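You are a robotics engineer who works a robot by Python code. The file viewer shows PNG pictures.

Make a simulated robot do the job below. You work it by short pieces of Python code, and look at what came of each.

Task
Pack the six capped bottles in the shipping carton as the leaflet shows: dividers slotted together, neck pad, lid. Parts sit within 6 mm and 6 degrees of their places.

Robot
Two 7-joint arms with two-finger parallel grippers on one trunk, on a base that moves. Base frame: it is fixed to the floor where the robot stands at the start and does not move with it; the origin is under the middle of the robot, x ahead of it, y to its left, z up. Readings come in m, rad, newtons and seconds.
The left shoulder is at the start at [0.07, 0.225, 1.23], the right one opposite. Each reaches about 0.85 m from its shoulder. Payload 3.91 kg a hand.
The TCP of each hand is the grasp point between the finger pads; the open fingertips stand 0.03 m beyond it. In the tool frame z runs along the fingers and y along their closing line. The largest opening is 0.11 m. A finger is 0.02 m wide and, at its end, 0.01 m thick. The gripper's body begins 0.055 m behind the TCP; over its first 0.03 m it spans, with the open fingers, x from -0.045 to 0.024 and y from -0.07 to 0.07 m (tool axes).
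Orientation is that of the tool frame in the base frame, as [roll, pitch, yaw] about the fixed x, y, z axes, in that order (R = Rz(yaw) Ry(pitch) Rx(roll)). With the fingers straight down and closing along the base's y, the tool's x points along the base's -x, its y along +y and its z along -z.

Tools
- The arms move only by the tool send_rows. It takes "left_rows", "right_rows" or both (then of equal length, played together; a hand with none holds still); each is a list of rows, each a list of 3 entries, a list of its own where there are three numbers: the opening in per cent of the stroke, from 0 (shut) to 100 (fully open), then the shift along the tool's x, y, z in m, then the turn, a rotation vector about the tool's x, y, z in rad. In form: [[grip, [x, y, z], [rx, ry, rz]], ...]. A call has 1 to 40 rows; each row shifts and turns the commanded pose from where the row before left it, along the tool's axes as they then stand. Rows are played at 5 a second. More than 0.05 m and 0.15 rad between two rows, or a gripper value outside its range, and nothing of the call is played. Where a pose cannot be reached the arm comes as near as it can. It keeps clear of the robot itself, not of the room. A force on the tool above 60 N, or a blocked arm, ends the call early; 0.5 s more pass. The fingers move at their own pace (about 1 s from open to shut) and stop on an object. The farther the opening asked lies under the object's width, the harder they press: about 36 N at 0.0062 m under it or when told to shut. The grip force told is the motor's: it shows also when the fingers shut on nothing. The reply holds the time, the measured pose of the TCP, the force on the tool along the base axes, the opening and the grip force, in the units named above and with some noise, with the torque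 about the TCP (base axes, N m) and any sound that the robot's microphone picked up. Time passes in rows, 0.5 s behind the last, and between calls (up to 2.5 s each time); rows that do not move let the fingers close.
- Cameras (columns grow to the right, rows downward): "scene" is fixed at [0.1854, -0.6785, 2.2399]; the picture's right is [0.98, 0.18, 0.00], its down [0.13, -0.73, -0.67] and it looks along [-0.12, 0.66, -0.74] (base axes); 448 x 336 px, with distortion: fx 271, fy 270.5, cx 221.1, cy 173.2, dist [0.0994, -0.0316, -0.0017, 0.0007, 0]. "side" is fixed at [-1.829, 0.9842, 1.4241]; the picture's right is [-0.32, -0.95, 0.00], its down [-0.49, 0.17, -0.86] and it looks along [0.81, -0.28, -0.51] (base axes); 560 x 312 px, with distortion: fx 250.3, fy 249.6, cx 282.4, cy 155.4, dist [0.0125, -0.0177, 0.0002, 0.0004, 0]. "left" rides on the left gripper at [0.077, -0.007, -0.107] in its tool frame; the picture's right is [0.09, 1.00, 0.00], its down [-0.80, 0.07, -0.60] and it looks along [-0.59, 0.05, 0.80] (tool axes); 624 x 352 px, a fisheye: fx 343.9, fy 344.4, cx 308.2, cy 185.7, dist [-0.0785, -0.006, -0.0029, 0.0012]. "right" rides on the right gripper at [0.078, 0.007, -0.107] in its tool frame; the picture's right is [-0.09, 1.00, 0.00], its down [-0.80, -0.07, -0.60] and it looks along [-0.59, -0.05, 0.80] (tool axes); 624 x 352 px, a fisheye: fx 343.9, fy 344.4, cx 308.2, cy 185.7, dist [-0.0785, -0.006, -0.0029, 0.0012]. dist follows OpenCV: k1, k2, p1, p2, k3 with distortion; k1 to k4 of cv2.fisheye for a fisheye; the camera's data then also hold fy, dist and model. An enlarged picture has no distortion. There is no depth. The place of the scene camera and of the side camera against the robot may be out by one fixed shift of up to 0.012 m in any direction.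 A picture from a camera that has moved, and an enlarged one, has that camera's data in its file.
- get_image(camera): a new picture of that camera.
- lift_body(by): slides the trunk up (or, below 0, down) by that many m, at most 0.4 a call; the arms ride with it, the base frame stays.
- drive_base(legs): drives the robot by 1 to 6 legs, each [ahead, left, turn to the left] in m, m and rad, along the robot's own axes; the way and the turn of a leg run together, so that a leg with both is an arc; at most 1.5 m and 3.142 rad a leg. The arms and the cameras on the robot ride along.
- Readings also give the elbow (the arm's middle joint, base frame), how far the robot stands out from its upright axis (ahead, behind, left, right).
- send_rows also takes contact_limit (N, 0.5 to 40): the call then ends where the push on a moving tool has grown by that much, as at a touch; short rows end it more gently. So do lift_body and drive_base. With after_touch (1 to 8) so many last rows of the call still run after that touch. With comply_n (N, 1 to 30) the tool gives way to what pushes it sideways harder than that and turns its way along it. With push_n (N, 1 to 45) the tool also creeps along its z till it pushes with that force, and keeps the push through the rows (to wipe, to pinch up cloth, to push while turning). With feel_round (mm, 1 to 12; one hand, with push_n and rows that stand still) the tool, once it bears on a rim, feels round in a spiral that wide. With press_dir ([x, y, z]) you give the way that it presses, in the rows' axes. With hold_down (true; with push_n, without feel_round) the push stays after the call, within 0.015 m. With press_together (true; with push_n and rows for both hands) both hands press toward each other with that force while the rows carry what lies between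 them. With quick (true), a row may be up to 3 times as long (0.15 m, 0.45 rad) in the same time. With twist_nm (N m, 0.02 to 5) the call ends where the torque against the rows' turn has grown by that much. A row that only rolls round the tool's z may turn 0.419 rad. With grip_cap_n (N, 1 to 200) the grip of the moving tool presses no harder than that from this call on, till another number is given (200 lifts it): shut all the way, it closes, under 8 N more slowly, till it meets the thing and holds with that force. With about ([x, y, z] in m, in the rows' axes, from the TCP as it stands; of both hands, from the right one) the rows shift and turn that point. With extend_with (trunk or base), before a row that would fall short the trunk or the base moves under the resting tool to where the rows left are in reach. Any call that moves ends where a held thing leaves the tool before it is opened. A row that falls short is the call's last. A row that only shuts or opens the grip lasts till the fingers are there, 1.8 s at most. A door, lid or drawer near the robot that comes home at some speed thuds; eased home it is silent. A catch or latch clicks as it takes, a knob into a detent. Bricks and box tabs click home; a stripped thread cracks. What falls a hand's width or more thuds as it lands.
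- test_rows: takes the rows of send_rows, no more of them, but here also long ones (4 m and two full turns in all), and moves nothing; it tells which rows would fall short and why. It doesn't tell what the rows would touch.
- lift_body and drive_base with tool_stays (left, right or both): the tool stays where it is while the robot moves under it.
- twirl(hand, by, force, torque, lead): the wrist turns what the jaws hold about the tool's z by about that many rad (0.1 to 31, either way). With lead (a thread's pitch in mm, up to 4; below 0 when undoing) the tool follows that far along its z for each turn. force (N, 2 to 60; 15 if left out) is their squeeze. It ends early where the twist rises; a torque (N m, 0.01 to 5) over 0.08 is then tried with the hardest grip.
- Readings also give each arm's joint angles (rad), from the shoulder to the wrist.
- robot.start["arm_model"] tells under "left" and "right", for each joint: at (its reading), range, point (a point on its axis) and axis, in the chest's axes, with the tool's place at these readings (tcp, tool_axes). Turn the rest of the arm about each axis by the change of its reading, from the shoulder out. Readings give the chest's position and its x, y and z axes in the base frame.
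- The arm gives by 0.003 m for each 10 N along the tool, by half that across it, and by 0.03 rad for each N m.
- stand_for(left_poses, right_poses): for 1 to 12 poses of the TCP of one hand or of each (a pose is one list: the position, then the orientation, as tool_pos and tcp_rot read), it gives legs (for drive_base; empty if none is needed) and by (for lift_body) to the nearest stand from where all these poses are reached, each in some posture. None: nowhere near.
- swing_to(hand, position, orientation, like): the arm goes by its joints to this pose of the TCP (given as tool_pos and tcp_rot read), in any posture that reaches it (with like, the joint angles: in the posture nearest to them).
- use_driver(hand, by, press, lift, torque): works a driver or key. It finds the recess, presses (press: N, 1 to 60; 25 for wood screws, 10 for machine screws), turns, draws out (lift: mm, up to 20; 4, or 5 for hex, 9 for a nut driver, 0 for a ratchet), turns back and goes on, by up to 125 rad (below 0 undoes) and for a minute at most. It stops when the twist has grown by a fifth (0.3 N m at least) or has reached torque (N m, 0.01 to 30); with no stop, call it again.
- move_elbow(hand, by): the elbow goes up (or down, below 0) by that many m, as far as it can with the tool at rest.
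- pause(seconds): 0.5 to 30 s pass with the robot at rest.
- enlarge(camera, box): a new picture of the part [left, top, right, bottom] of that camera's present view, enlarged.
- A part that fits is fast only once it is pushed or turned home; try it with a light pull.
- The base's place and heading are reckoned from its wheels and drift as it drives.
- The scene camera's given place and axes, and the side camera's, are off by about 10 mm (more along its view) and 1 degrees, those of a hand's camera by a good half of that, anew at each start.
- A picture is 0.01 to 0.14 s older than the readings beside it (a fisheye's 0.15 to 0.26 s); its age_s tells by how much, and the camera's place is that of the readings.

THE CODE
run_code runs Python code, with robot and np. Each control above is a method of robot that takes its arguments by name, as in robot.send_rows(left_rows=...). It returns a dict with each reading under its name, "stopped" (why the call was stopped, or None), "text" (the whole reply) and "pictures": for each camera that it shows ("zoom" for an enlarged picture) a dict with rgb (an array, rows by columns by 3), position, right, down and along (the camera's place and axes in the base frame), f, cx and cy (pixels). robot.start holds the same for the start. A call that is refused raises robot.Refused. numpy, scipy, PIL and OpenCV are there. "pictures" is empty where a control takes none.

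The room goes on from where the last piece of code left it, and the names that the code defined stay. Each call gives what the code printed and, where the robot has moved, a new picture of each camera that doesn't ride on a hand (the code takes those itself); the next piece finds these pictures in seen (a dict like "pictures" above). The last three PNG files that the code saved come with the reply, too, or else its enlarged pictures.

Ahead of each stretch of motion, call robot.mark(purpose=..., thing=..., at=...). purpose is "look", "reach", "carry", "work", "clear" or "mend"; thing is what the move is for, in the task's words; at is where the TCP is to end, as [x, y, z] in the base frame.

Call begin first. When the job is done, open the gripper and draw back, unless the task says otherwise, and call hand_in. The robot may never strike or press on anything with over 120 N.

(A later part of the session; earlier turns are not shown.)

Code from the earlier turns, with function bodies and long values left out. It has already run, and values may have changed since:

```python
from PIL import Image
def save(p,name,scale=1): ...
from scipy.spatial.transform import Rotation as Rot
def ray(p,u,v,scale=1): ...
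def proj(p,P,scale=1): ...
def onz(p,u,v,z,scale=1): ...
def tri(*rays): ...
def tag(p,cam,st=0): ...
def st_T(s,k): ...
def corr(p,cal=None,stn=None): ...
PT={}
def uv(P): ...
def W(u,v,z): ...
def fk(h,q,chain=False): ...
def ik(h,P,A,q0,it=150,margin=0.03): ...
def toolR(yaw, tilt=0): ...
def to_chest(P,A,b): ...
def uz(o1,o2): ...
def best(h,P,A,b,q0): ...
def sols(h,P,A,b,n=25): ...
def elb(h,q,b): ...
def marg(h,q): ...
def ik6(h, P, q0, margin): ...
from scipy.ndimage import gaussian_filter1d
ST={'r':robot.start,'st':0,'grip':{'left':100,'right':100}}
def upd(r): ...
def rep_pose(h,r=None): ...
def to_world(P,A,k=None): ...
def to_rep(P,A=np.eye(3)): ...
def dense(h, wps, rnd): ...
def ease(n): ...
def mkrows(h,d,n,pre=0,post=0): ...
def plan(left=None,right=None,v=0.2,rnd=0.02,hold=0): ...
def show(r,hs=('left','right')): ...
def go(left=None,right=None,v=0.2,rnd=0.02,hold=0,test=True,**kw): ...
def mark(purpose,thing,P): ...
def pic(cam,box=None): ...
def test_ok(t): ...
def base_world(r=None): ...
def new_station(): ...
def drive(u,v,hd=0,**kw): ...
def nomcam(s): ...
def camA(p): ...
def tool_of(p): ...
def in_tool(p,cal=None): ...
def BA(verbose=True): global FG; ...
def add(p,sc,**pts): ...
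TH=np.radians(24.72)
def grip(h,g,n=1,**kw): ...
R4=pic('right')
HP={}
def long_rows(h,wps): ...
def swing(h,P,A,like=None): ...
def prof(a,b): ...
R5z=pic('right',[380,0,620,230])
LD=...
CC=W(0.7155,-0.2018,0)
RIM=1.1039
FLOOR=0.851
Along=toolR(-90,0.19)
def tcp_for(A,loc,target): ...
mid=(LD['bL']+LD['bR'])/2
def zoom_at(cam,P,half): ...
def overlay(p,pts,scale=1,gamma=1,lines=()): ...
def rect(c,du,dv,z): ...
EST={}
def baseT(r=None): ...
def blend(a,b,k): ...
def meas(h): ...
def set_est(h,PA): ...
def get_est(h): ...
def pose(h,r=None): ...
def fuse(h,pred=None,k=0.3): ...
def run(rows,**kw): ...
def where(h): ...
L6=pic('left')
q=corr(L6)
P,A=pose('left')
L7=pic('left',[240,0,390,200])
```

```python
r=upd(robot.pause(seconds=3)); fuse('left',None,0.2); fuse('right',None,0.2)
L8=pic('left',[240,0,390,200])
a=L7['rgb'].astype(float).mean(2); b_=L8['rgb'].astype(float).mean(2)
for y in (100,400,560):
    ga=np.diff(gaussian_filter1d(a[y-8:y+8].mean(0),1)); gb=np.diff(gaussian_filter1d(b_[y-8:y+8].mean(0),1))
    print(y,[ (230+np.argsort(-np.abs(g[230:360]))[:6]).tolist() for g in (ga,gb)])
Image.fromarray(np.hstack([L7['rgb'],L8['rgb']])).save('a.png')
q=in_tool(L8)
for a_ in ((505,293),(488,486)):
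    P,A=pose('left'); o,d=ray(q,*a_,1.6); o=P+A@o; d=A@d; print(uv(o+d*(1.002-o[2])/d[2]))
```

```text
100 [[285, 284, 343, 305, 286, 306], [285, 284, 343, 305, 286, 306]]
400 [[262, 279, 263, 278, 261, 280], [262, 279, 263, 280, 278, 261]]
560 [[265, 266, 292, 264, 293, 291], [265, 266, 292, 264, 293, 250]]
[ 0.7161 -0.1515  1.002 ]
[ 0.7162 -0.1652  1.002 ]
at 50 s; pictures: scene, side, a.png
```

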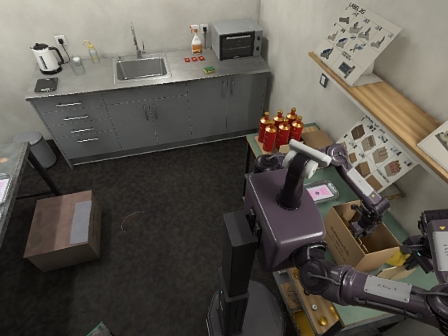

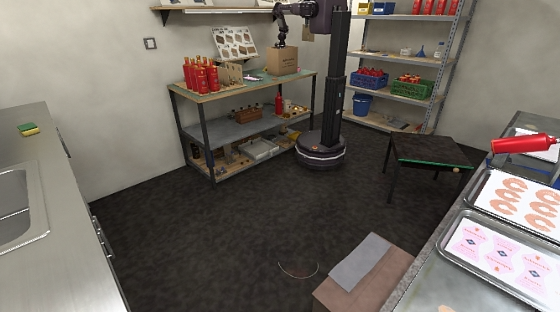

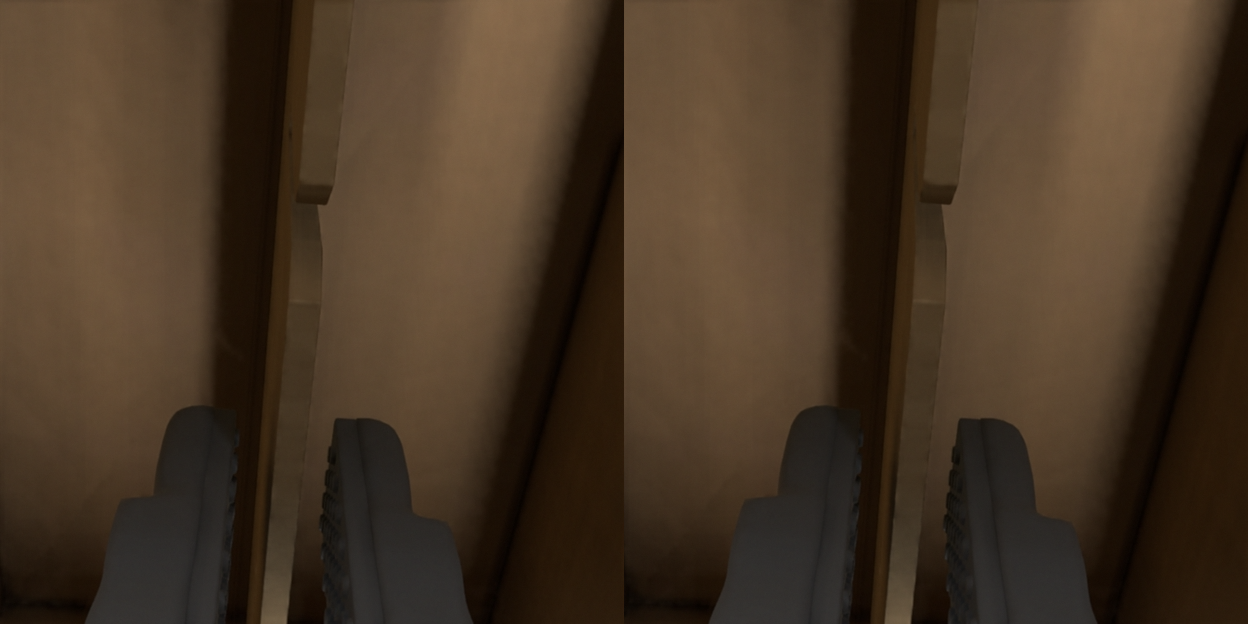

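```python
P0,A0=to_world(*blend(tool_of(R4),(np.array([0,0,0.]),tool_of(R4)[1]),0),1)
c2=(PT['s2_top_F']+PT['s2_top_B'])/2
SD={n:A0.T@(c2+W(a,0,z)-P0) for n,(a,z) in dict(bN=(-0.084,-0.15),bF=(0.084,-0.15),tN=(-0.084,0),tF=(0.084,0),b=(0,-0.15),t=(0,0)).items()}
print(SD)
q=in_tool(R5z)
for a in ((62,495),(90,491)):
    o,d=ray(q,*a,2); print(o+d*(SD['tN'][2]-o[2])/d[2])
def pad(rows,pre,n):
    z=lambda g:[g,[0,0,0],[0,0,0]]
    rows=[z(rows[0][0])]*pre+rows; return rows+[z(rows[-1][0])]*(n-len(rows))
def both(lr,rr,dl=0,dr=0):
    lr=lr['left_rows']; rr=rr['right_rows']; n=max(len(lr)+dl,len(rr)+dr); return {'left_rows':pad(lr,dl,n),'right_rows':pad(rr,dr,n)}
for k in SD: SD[k][1]=0.0
Ash=toolR(0,0.17); SLOT_R=W(0.716,-0.2463,0)
P,A=pose('left')
lr=plan(left=[(P+W(0,0,0.04),A,22),(P+W(0,0,0.17),A,45),(W(0.715,0.02,1.27),toolR(-90),50)],v=0.2)
rr=plan(right=[(tcp_for(Ash,SD['b'],SLOT_R+W(0,-0.02,RIM+0.035)),Ash),(tcp_for(Ash,SD['b'],SLOT_R+W(0,0,RIM+0.01)),Ash)],v=0.17,rnd=0.008,hold=1)
rows=both(lr,rr,0,8); print(len(lr['left_rows']),len(rr['right_rows'])); print(robot.test_rows(**rows)['text'])
```

```text
{'bN': array([ 0.1093, -0.0011,  0.1545]), 'bF': array([-0.0587, -0.0007,  0.155 ]), 'tN': array([ 0.1089, -0.0011,  0.0045]), 'tF': array([-0.0591, -0.0006,  0.005 ]), 'b': array([ 0.0253, -0.0009,  0.1548]), 't': array([ 0.0249, -0.0009,  0.0048])}
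[ 0.108  -0.0016  0.0045]
[0.108  0.0024 0.0045]
13 11
every row is in reach
at 50 s; pictures: scene, side
```

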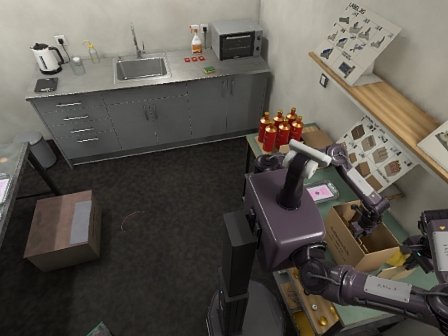

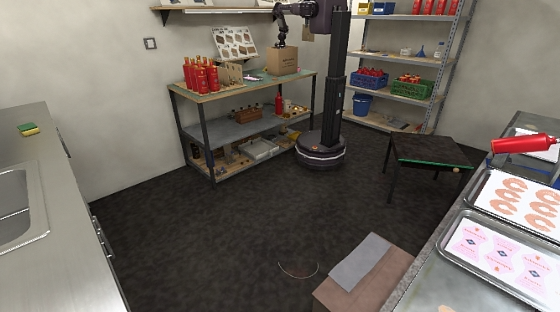

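```python
for k in SD: SD[k][0]-=0.0005
ST['grip']['left']=40
lr=plan(left=[(P+W(0,0,0.17),A,45),(W(0.715,0.02,1.27),toolR(-90),50)],v=0.2)
rr=plan(right=[(tcp_for(Ash,SD['b'],SLOT_R+W(0,-0.02,RIM+0.035)),Ash),(tcp_for(Ash,SD['b'],SLOT_R+W(0,0,RIM+0.01)),Ash)],v=0.17,rnd=0.008,hold=1)
rows=both(lr,rr,3,11)
mark('carry','short divider',W(0.741,-0.2463,1.008))
r=run(rows)
L9=pic('left'); save(L9,'a.png',2)
P,A=pose('right')
ln=rect(CC,0.086,0.13,RIM)+[(P+A@SD[a]+W(0,0.002,0),P+A@SD[b]+W(0,0.002,0)) for a,b in (('bN','bF'),('bN','tN'),('bF','tF'))]+[(W(0.716,-0.33,1.002),W(0.716,-0.074,1.002))]
L9z=zoom_at('left',SLOT_R+W(0,0,1.06),90); Image.fromarray(overlay(L9z,[SLOT_R+W(0,0,1.002)],2,0.8,ln)).save('b.png')
R9=pic('right'); Image.fromarray(overlay(R9,[SLOT_R+W(0,0,1.002)],2,0.8,ln)).save('c.png')
```

```text
t 56.0 stopped: None
  left [0.7138 0.0188 1.2704] zdir [ 0.001 -0.007 -1.   ] yaw -89.79 F [ 0.2 -0.2  0.1] T [ 0.01 -0.   -0.01] open 0.0552 0.0 q [ 2.24  0.68 -2.24  1.56 -1.36  0.5   0.79]
  right [ 0.7393 -0.244   1.2698] zdir [ 0.006 -0.002 -1.   ] yaw 0.06 F [-0.4 -0.4 -0.1] T [0.03 0.03 0.  ] open 0.003 36.0 q [ 2.12 -0.05 -2.17  1.15 -1.22  0.74  2.72]
  base [0.2623, -0.144, 0.412] chest [0.2635, -0.1414, 1.4285] ["left joints allow a turn about the tool's z of: [3.84, -2.269]", "right joints allow a turn about the tool's z of: [0.349, -6.109]"]
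  off left [-0.4 -1.1 -0.2] [-5.6 -0.1  4.4]
  est left [0.7149 0.0197 1.2699] zdir [ 0.     -0.0017 -1.    ] yaw -89.92
  off right [-1.2  1.5  0.3] [-1.6 -2.8  1.1]
  est right [ 0.74   -0.2458  1.2688] zdir [ 0.0038 -0.0005 -1.    ] yaw 0.02
at 56 s; pictures: scene, side, a.png, b.png, c.png
```

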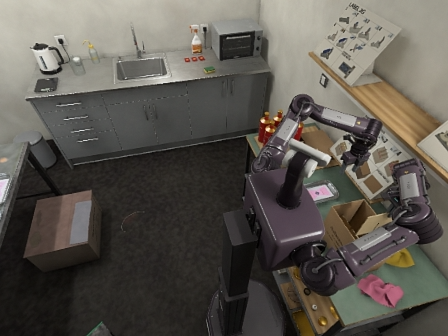

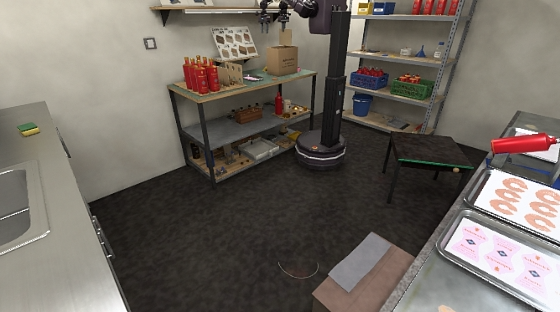

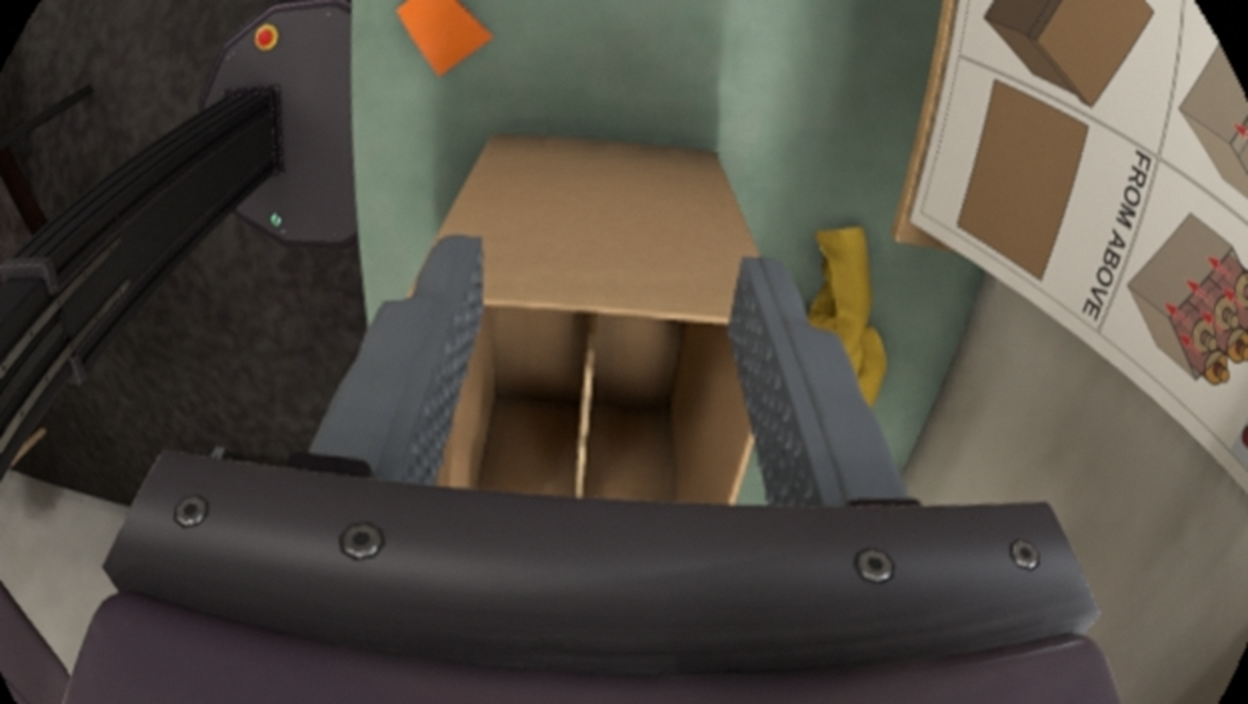

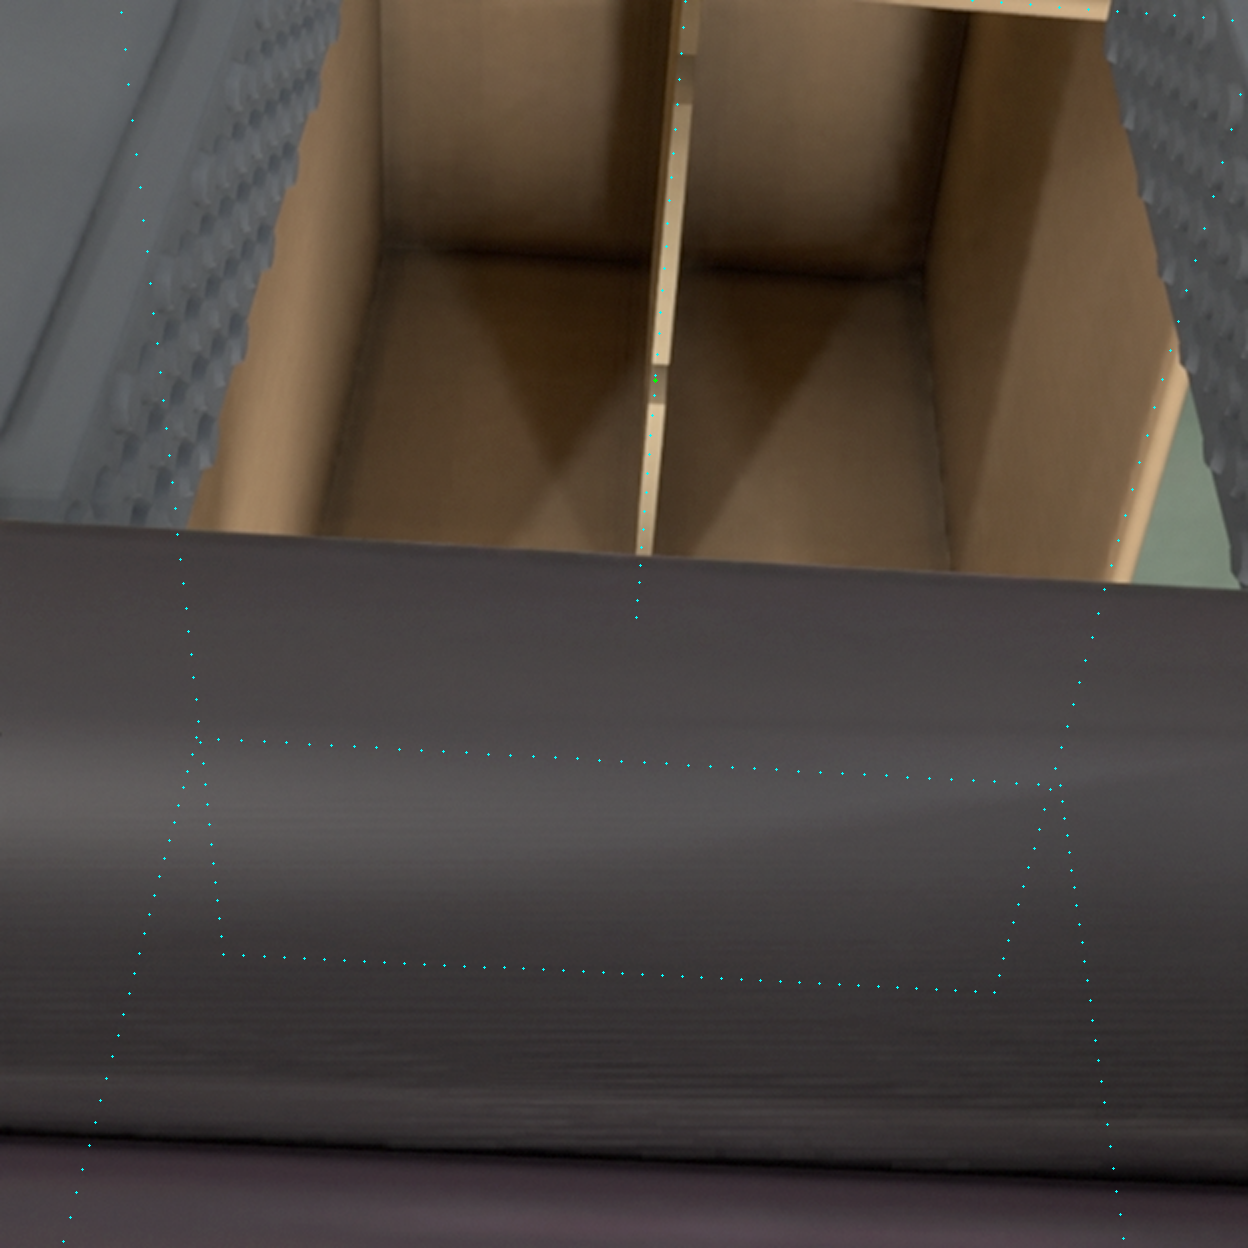

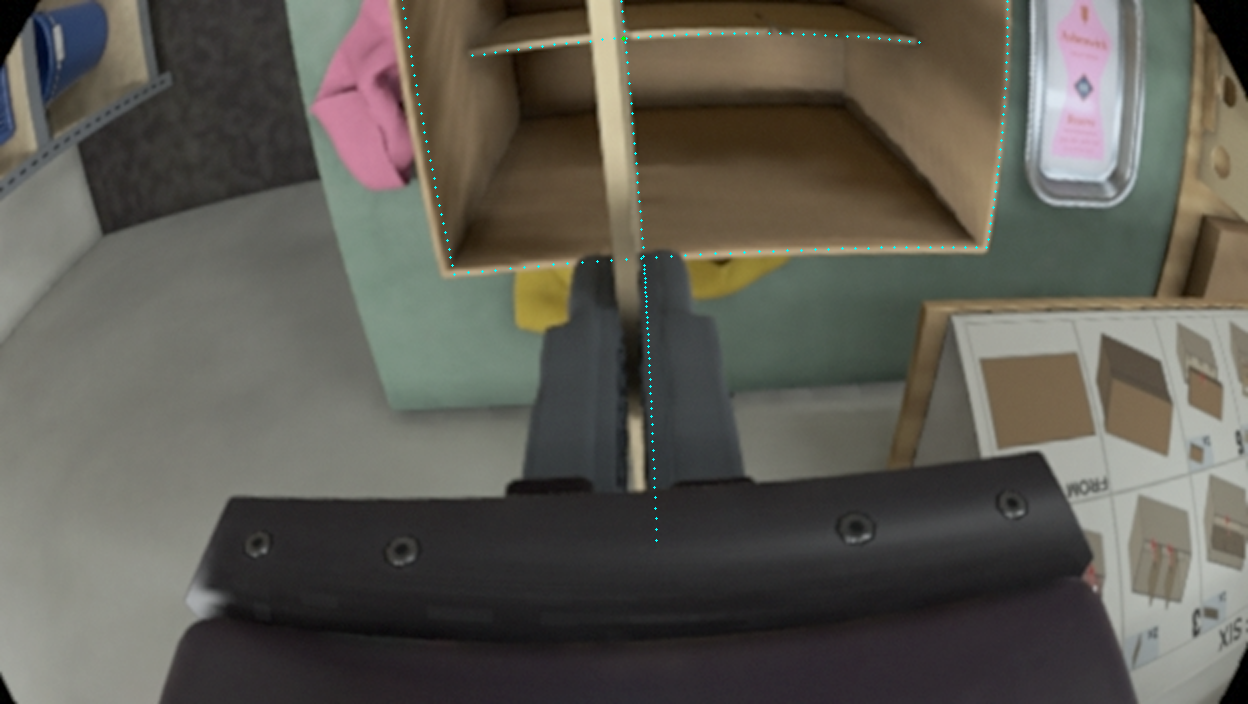

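```python
zc_=zoom_at('scene',SLOT_R+W(0,0,RIM),30); Image.fromarray(overlay(zc_,[P+A@SD['b']],3,0.7,ln)).save('a.png')
R9z=pic('right',[190,0,520,150]); Image.fromarray(overlay(R9z,[SLOT_R+W(0,0,1.002)],2,0.8,ln)).save('b.png')
print(tool_of(R9z)[0]-get_est('right')[0])
for n in SD: print(n,uv(P+A@SD[n]))
```

```text
[-0.001  -0.0001 -0.0006]
bN [ 0.6318 -0.246   1.1139]
bF [ 0.7998 -0.2459  1.114 ]
tN [ 0.6317 -0.2459  1.2639]
tF [ 0.7997 -0.2458  1.264 ]
b [ 0.7158 -0.2459  1.114 ]
t [ 0.7157 -0.2459  1.264 ]
at 56 s; pictures: a.png, b.png
```

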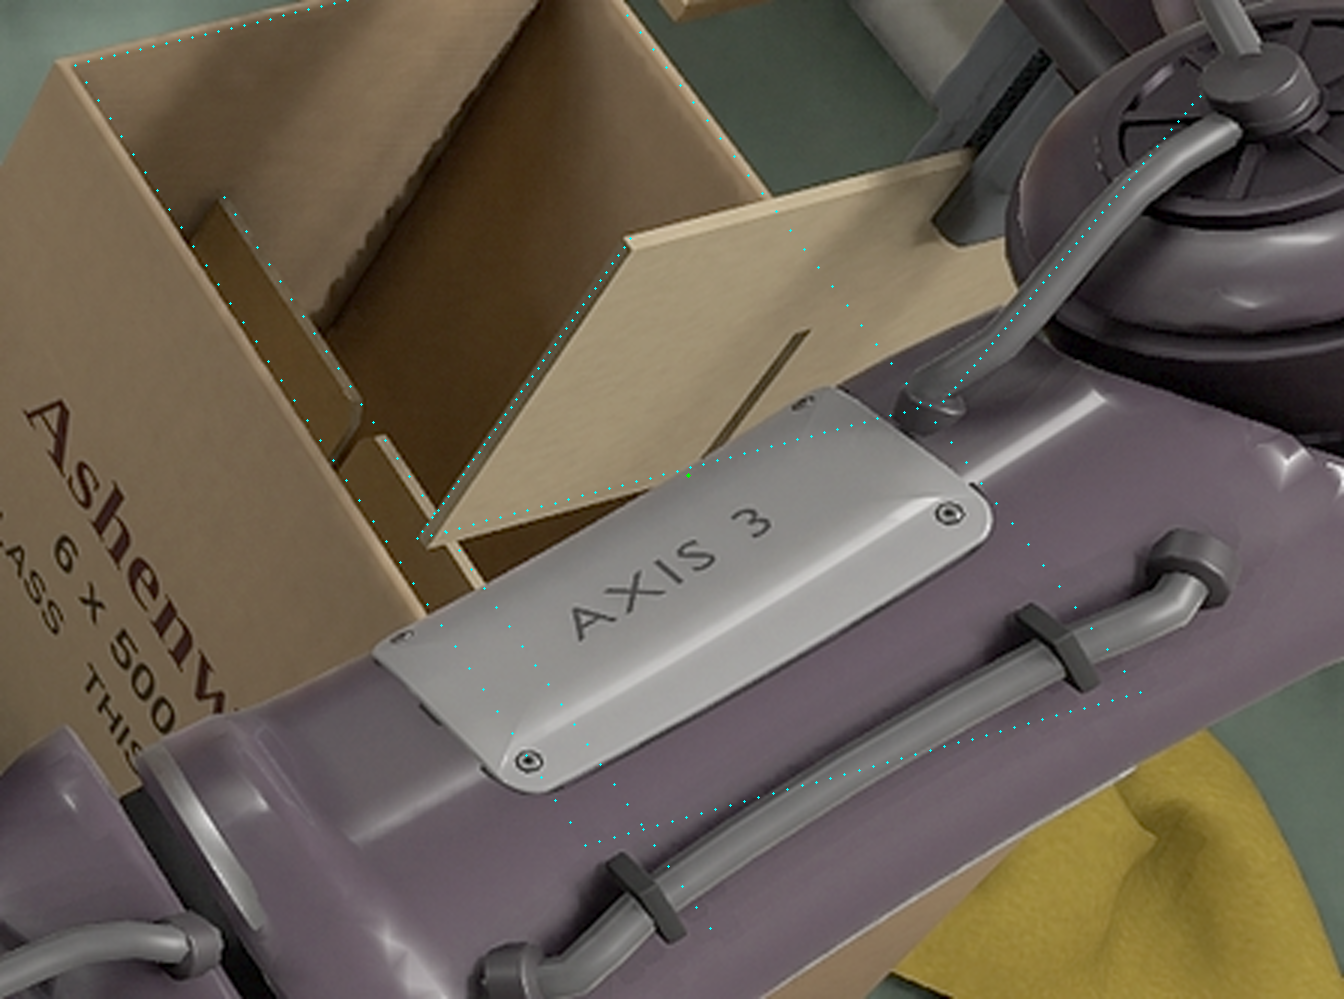

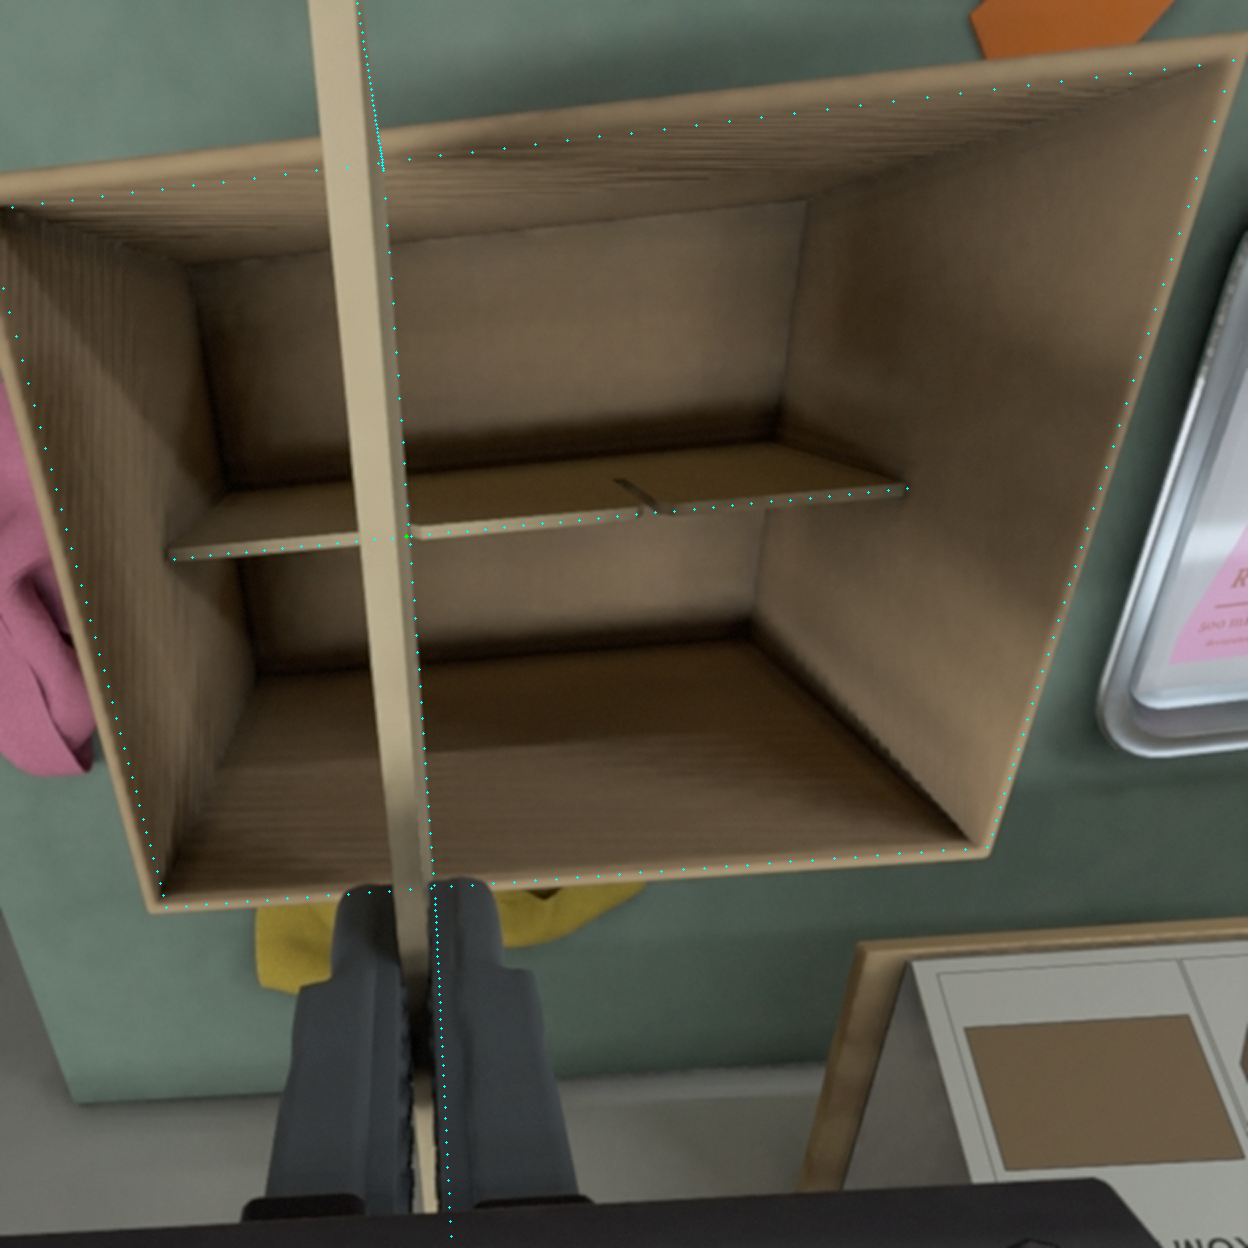

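```python
def sd_at(z,c=None): return (tcp_for(Ash,SD['b'],(SLOT_R if c is None else c)+W(0,0,z)),Ash)
r=go(right=[sd_at(RIM-0.008)],v=0.025,contact_limit=3)
if not r['stopped']:
    r=go(right=[sd_at(1.010)],v=0.10,hold=1)
P,A=pose('right')
for n in ('bN','b','bF'): print(n,uv(P+A@SD[n]))
L10=zoom_at('left',SLOT_R+W(0,0,1.005),25); Image.fromarray(overlay(L10,[SLOT_R+W(0,0,1.002),P+A@SD['b']],1.6,0.7)).save('a.png')
R10=zoom_at('right',SLOT_R+W(0,0,1.005),35); Image.fromarray(overlay(R10,[SLOT_R+W(0,0,1.002),P+A@SD['b']],1.6,0.7)).save('b.png')
```

```text
t 57.5 stopped: stopped in row 5 (right hand): the force on the tool changed by as much as was asked; the commanded pose now lies on the row's line, as far along as the tool got
  right [ 0.7392 -0.2439  1.2583] zdir [ 0.005 -0.004 -1.   ] yaw 0.06 F [-0.8  0.4 -0.3] T [ 0.02 -0.07 -0.03] open 0.003 36.0 q [ 2.09 -0.05 -2.16  1.15 -1.22  0.71  2.73]
  base [0.2623, -0.144, 0.412] chest [0.2636, -0.1412, 1.4285] ["right joints allow a turn about the tool's z of: [0.349, -6.109]", "stopped in row 5 (right hand): the force on the tool changed by as much as was asked; the commanded pose now lies on the row's line, as far along as the tool got"]
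  off right [-0.8  2.   7.1] [-3.4 -2.8  0.2]
  est right [ 0.7396 -0.2443  1.2578] zdir [ 0.0058 -0.0034 -1.    ] yaw 0.01
bN [ 0.6316 -0.2448  1.1027]
b [ 0.7156 -0.2448  1.1029]
bF [ 0.7996 -0.2448  1.1031]
at 57 s; pictures: scene, side, a.png, b.png
```

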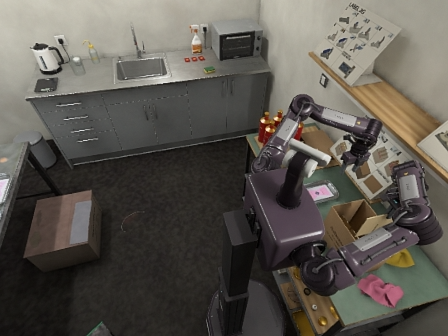

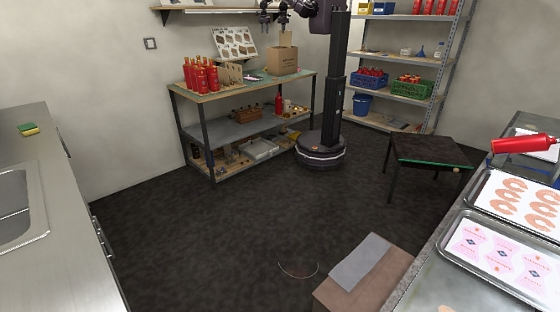

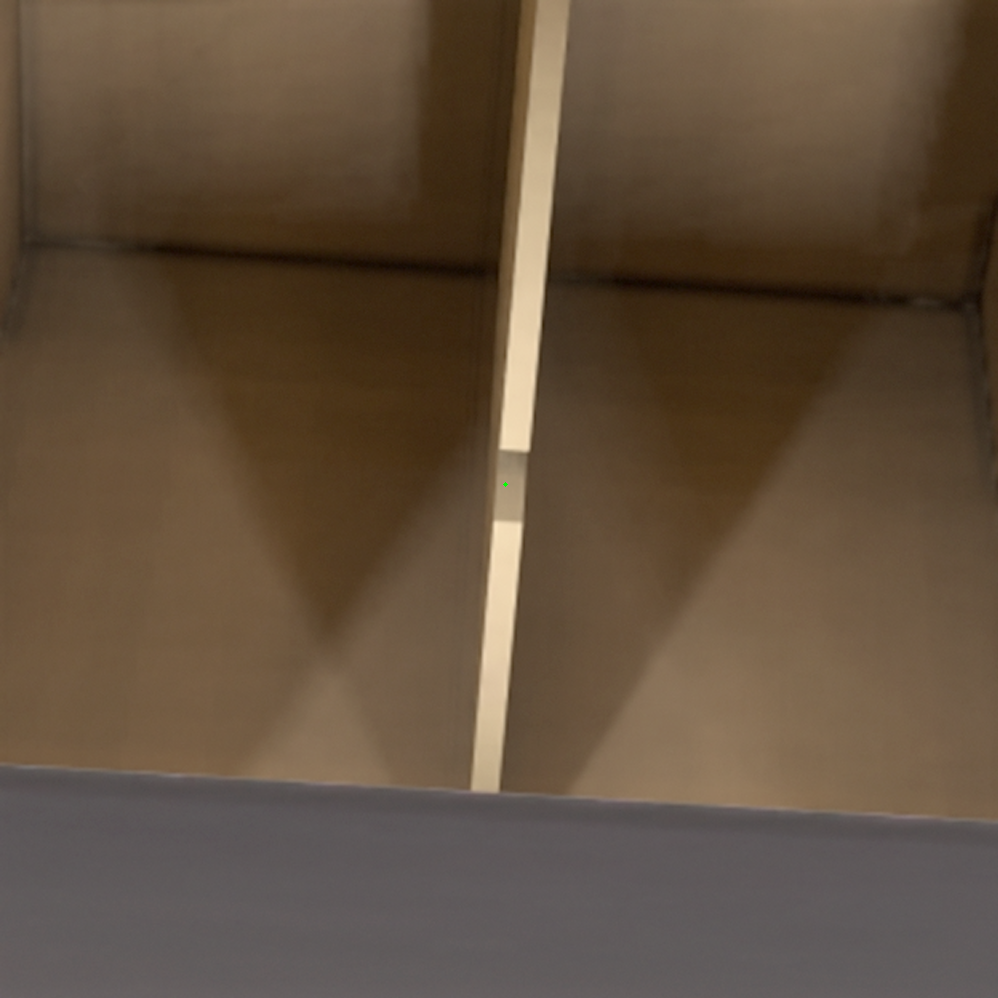

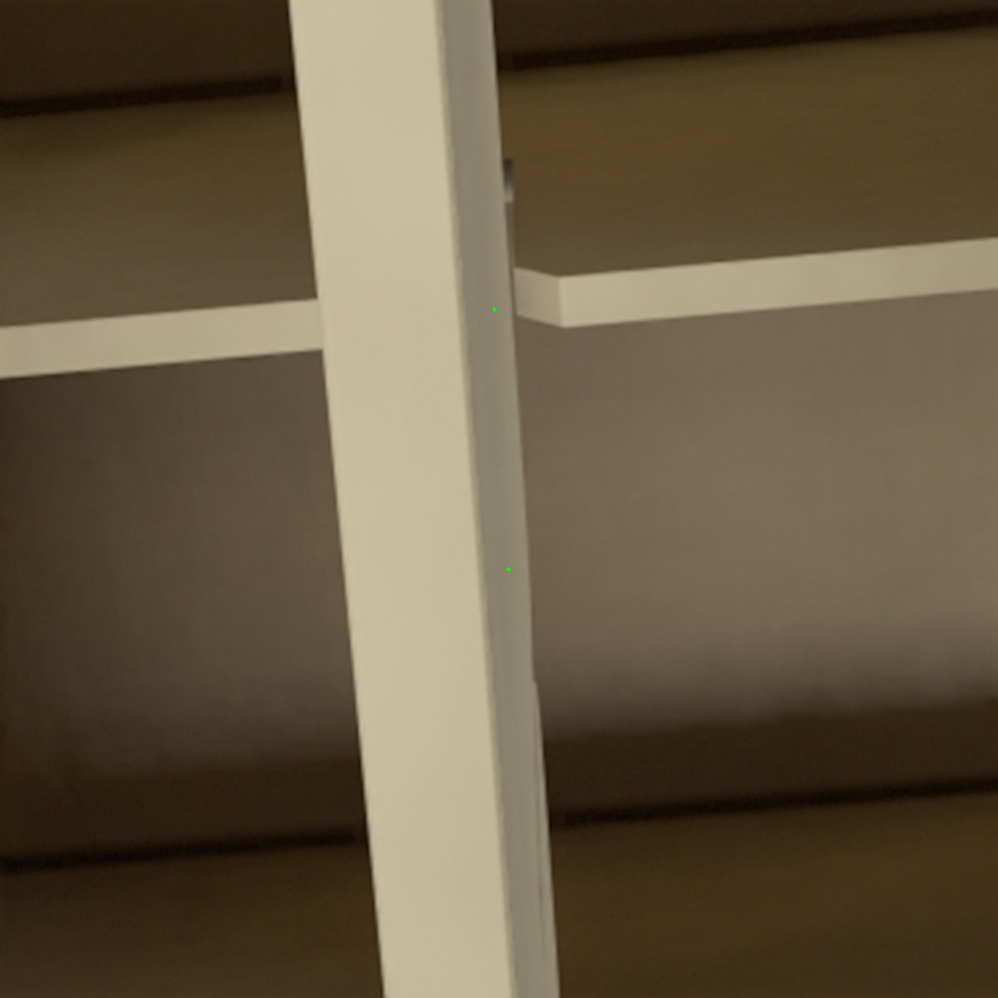

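```python
r=upd(robot.pause(seconds=1.5)); show(r,['right']); print(fuse('right',None,0.5)); where('right')
P,A=pose('right')
ln=rect(CC,0.086,0.13,RIM)+[(P+A@SD[a]+W(0,0.002,0),P+A@SD[b]+W(0,0.002,0)) for a,b in (('bN','bF'),('bN','tN'),('bF','tF'))]+[(W(0.716,-0.33,1.002),W(0.716,-0.074,1.002))]
zc_=zoom_at('scene',SLOT_R+W(-0.04,0,RIM),20); Image.fromarray(overlay(zc_,[P+A@SD['b']],3,0.7,ln)).save('a.png')
R11=pic('right',[240,0,380,150]); save(R11,'b.png',2)
zd=zoom_at('side',SLOT_R+W(0,0,RIM),20); Image.fromarray(overlay(zd,[],2.5,0.8,ln)).save('c.png')
```

```text
t 59.0 stopped: None
  right [ 0.7391 -0.244   1.2585] zdir [ 0.007 -0.003 -1.   ] yaw 0.12 F [ 0.1 -0.2 -0.7] T [0.02 0.01 0.02] open 0.003 35.6 q [ 2.09 -0.05 -2.16  1.15 -1.22  0.71  2.73]
  base [0.2623, -0.144, 0.412] chest [0.2635, -0.1413, 1.4285] ['left_mean force: [-0.03, -0.06, -0.03]', 'right_mean force: [0.22, -0.13, -0.3]']
(array([-0.0702, -0.0908,  0.1761]), array([ 0.7742, -1.3635,  0.4367]))
  est right [ 0.7395 -0.2443  1.2579] zdir [ 0.0065 -0.003  -1.    ] yaw 0.02
at 59 s; pictures: scene, side, a.png, b.png, c.png
```

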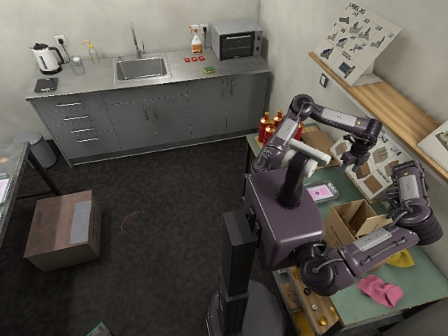

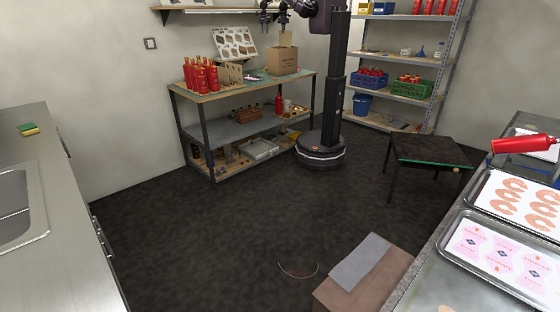

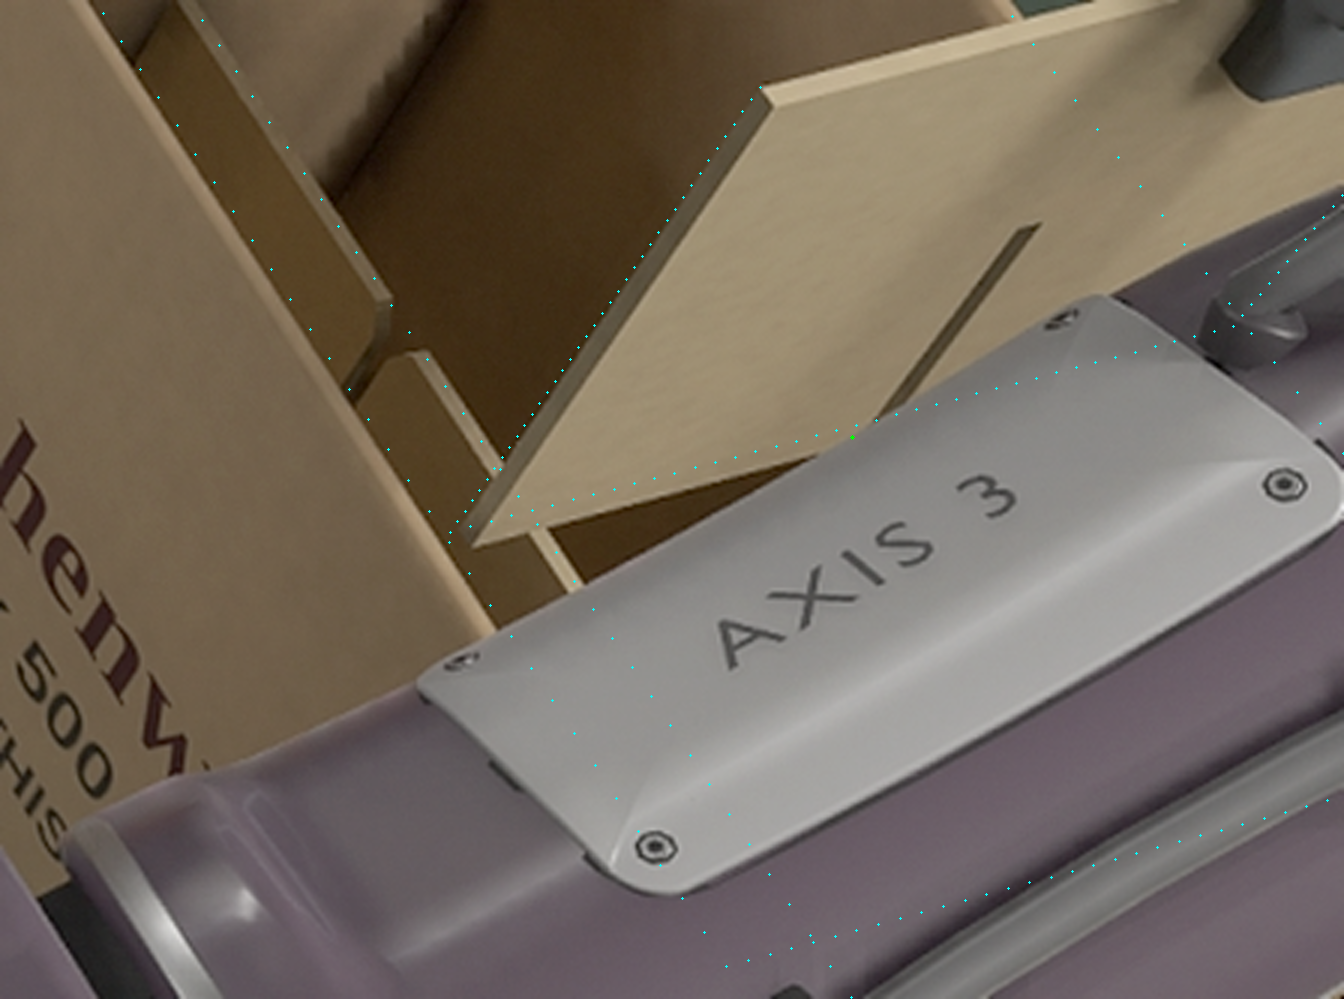

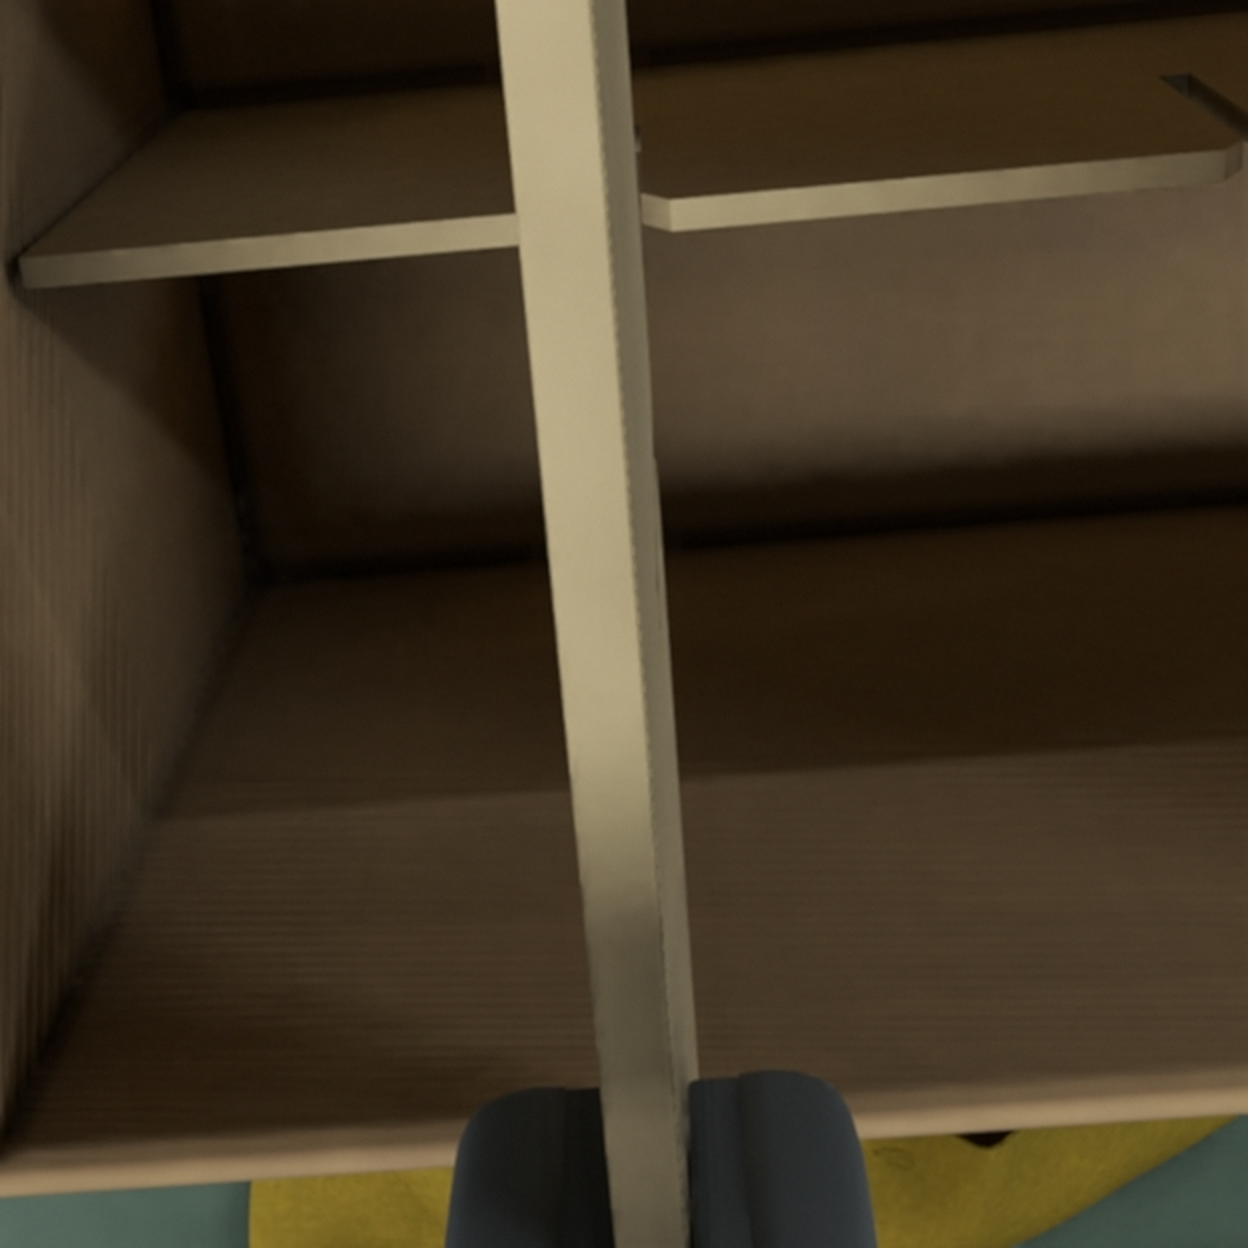

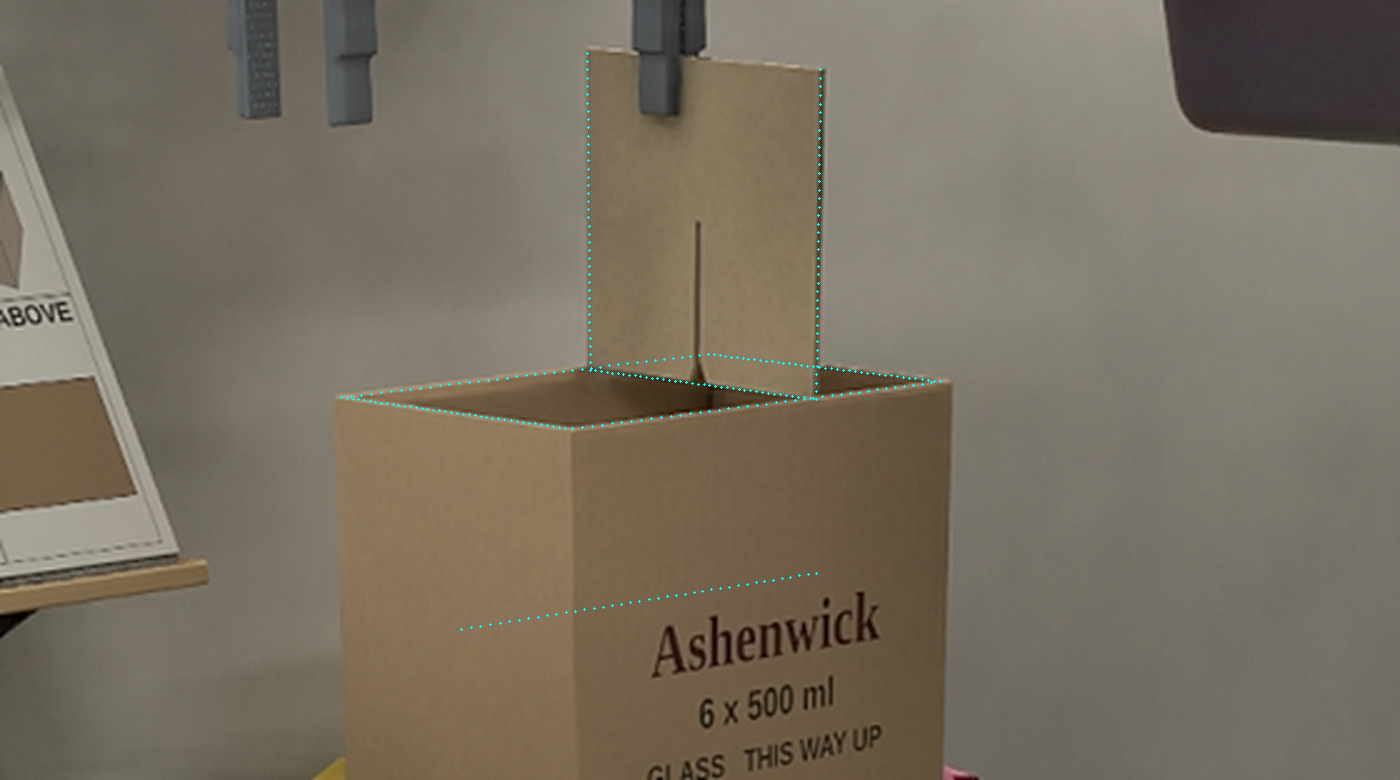

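```python
q=in_tool(R11); o,d=ray(q,656,460,2); print('chamfer far end in tool',o+d*(0.1548-o[2])/d[2],'expected x',SD['b'][0]-0.006)
R12=zoom_at('right',P+A@SD['b']+W(0.01,0,0.02),22); Image.fromarray(overlay(R12,[],1.6,0.8)).save('a.png')
R13=pic('right',[440,0,620,100]); save(R13,'b.png',2)
q=corr(R11)
for a in ((100,1158),(1150,1088)): print('back wall inner top',uv(onz(q,*a,RIM,2)))
for a in ((100,1192),(1150,1118)): print('back wall outer',uv(onz(q,*a,RIM,2)))
for a in ((400,237),(900,192)): print('long top',uv(onz(q,*a,1.002,2)))
Pt,At=to_world(*tool_of(R11)); print(uv(Pt),uv(At[:,2]))
```

```text
chamfer far end in tool [0.018  0.0018 0.1548] expected x 0.018847747304446147
back wall inner top [ 0.7993 -0.3195  1.1039]
back wall inner top [ 0.8004 -0.1885  1.1039]
back wall outer [ 0.8042 -0.3206  1.1039]
back wall outer [ 0.8046 -0.1883  1.1039]
long top [ 0.7153 -0.2777  1.002 ]
long top [ 0.7158 -0.209   1.002 ]
[ 0.7399 -0.2448  1.2575] [ 0.0073 -0.0027 -1.    ]
at 59 s; pictures: a.png, b.png
```

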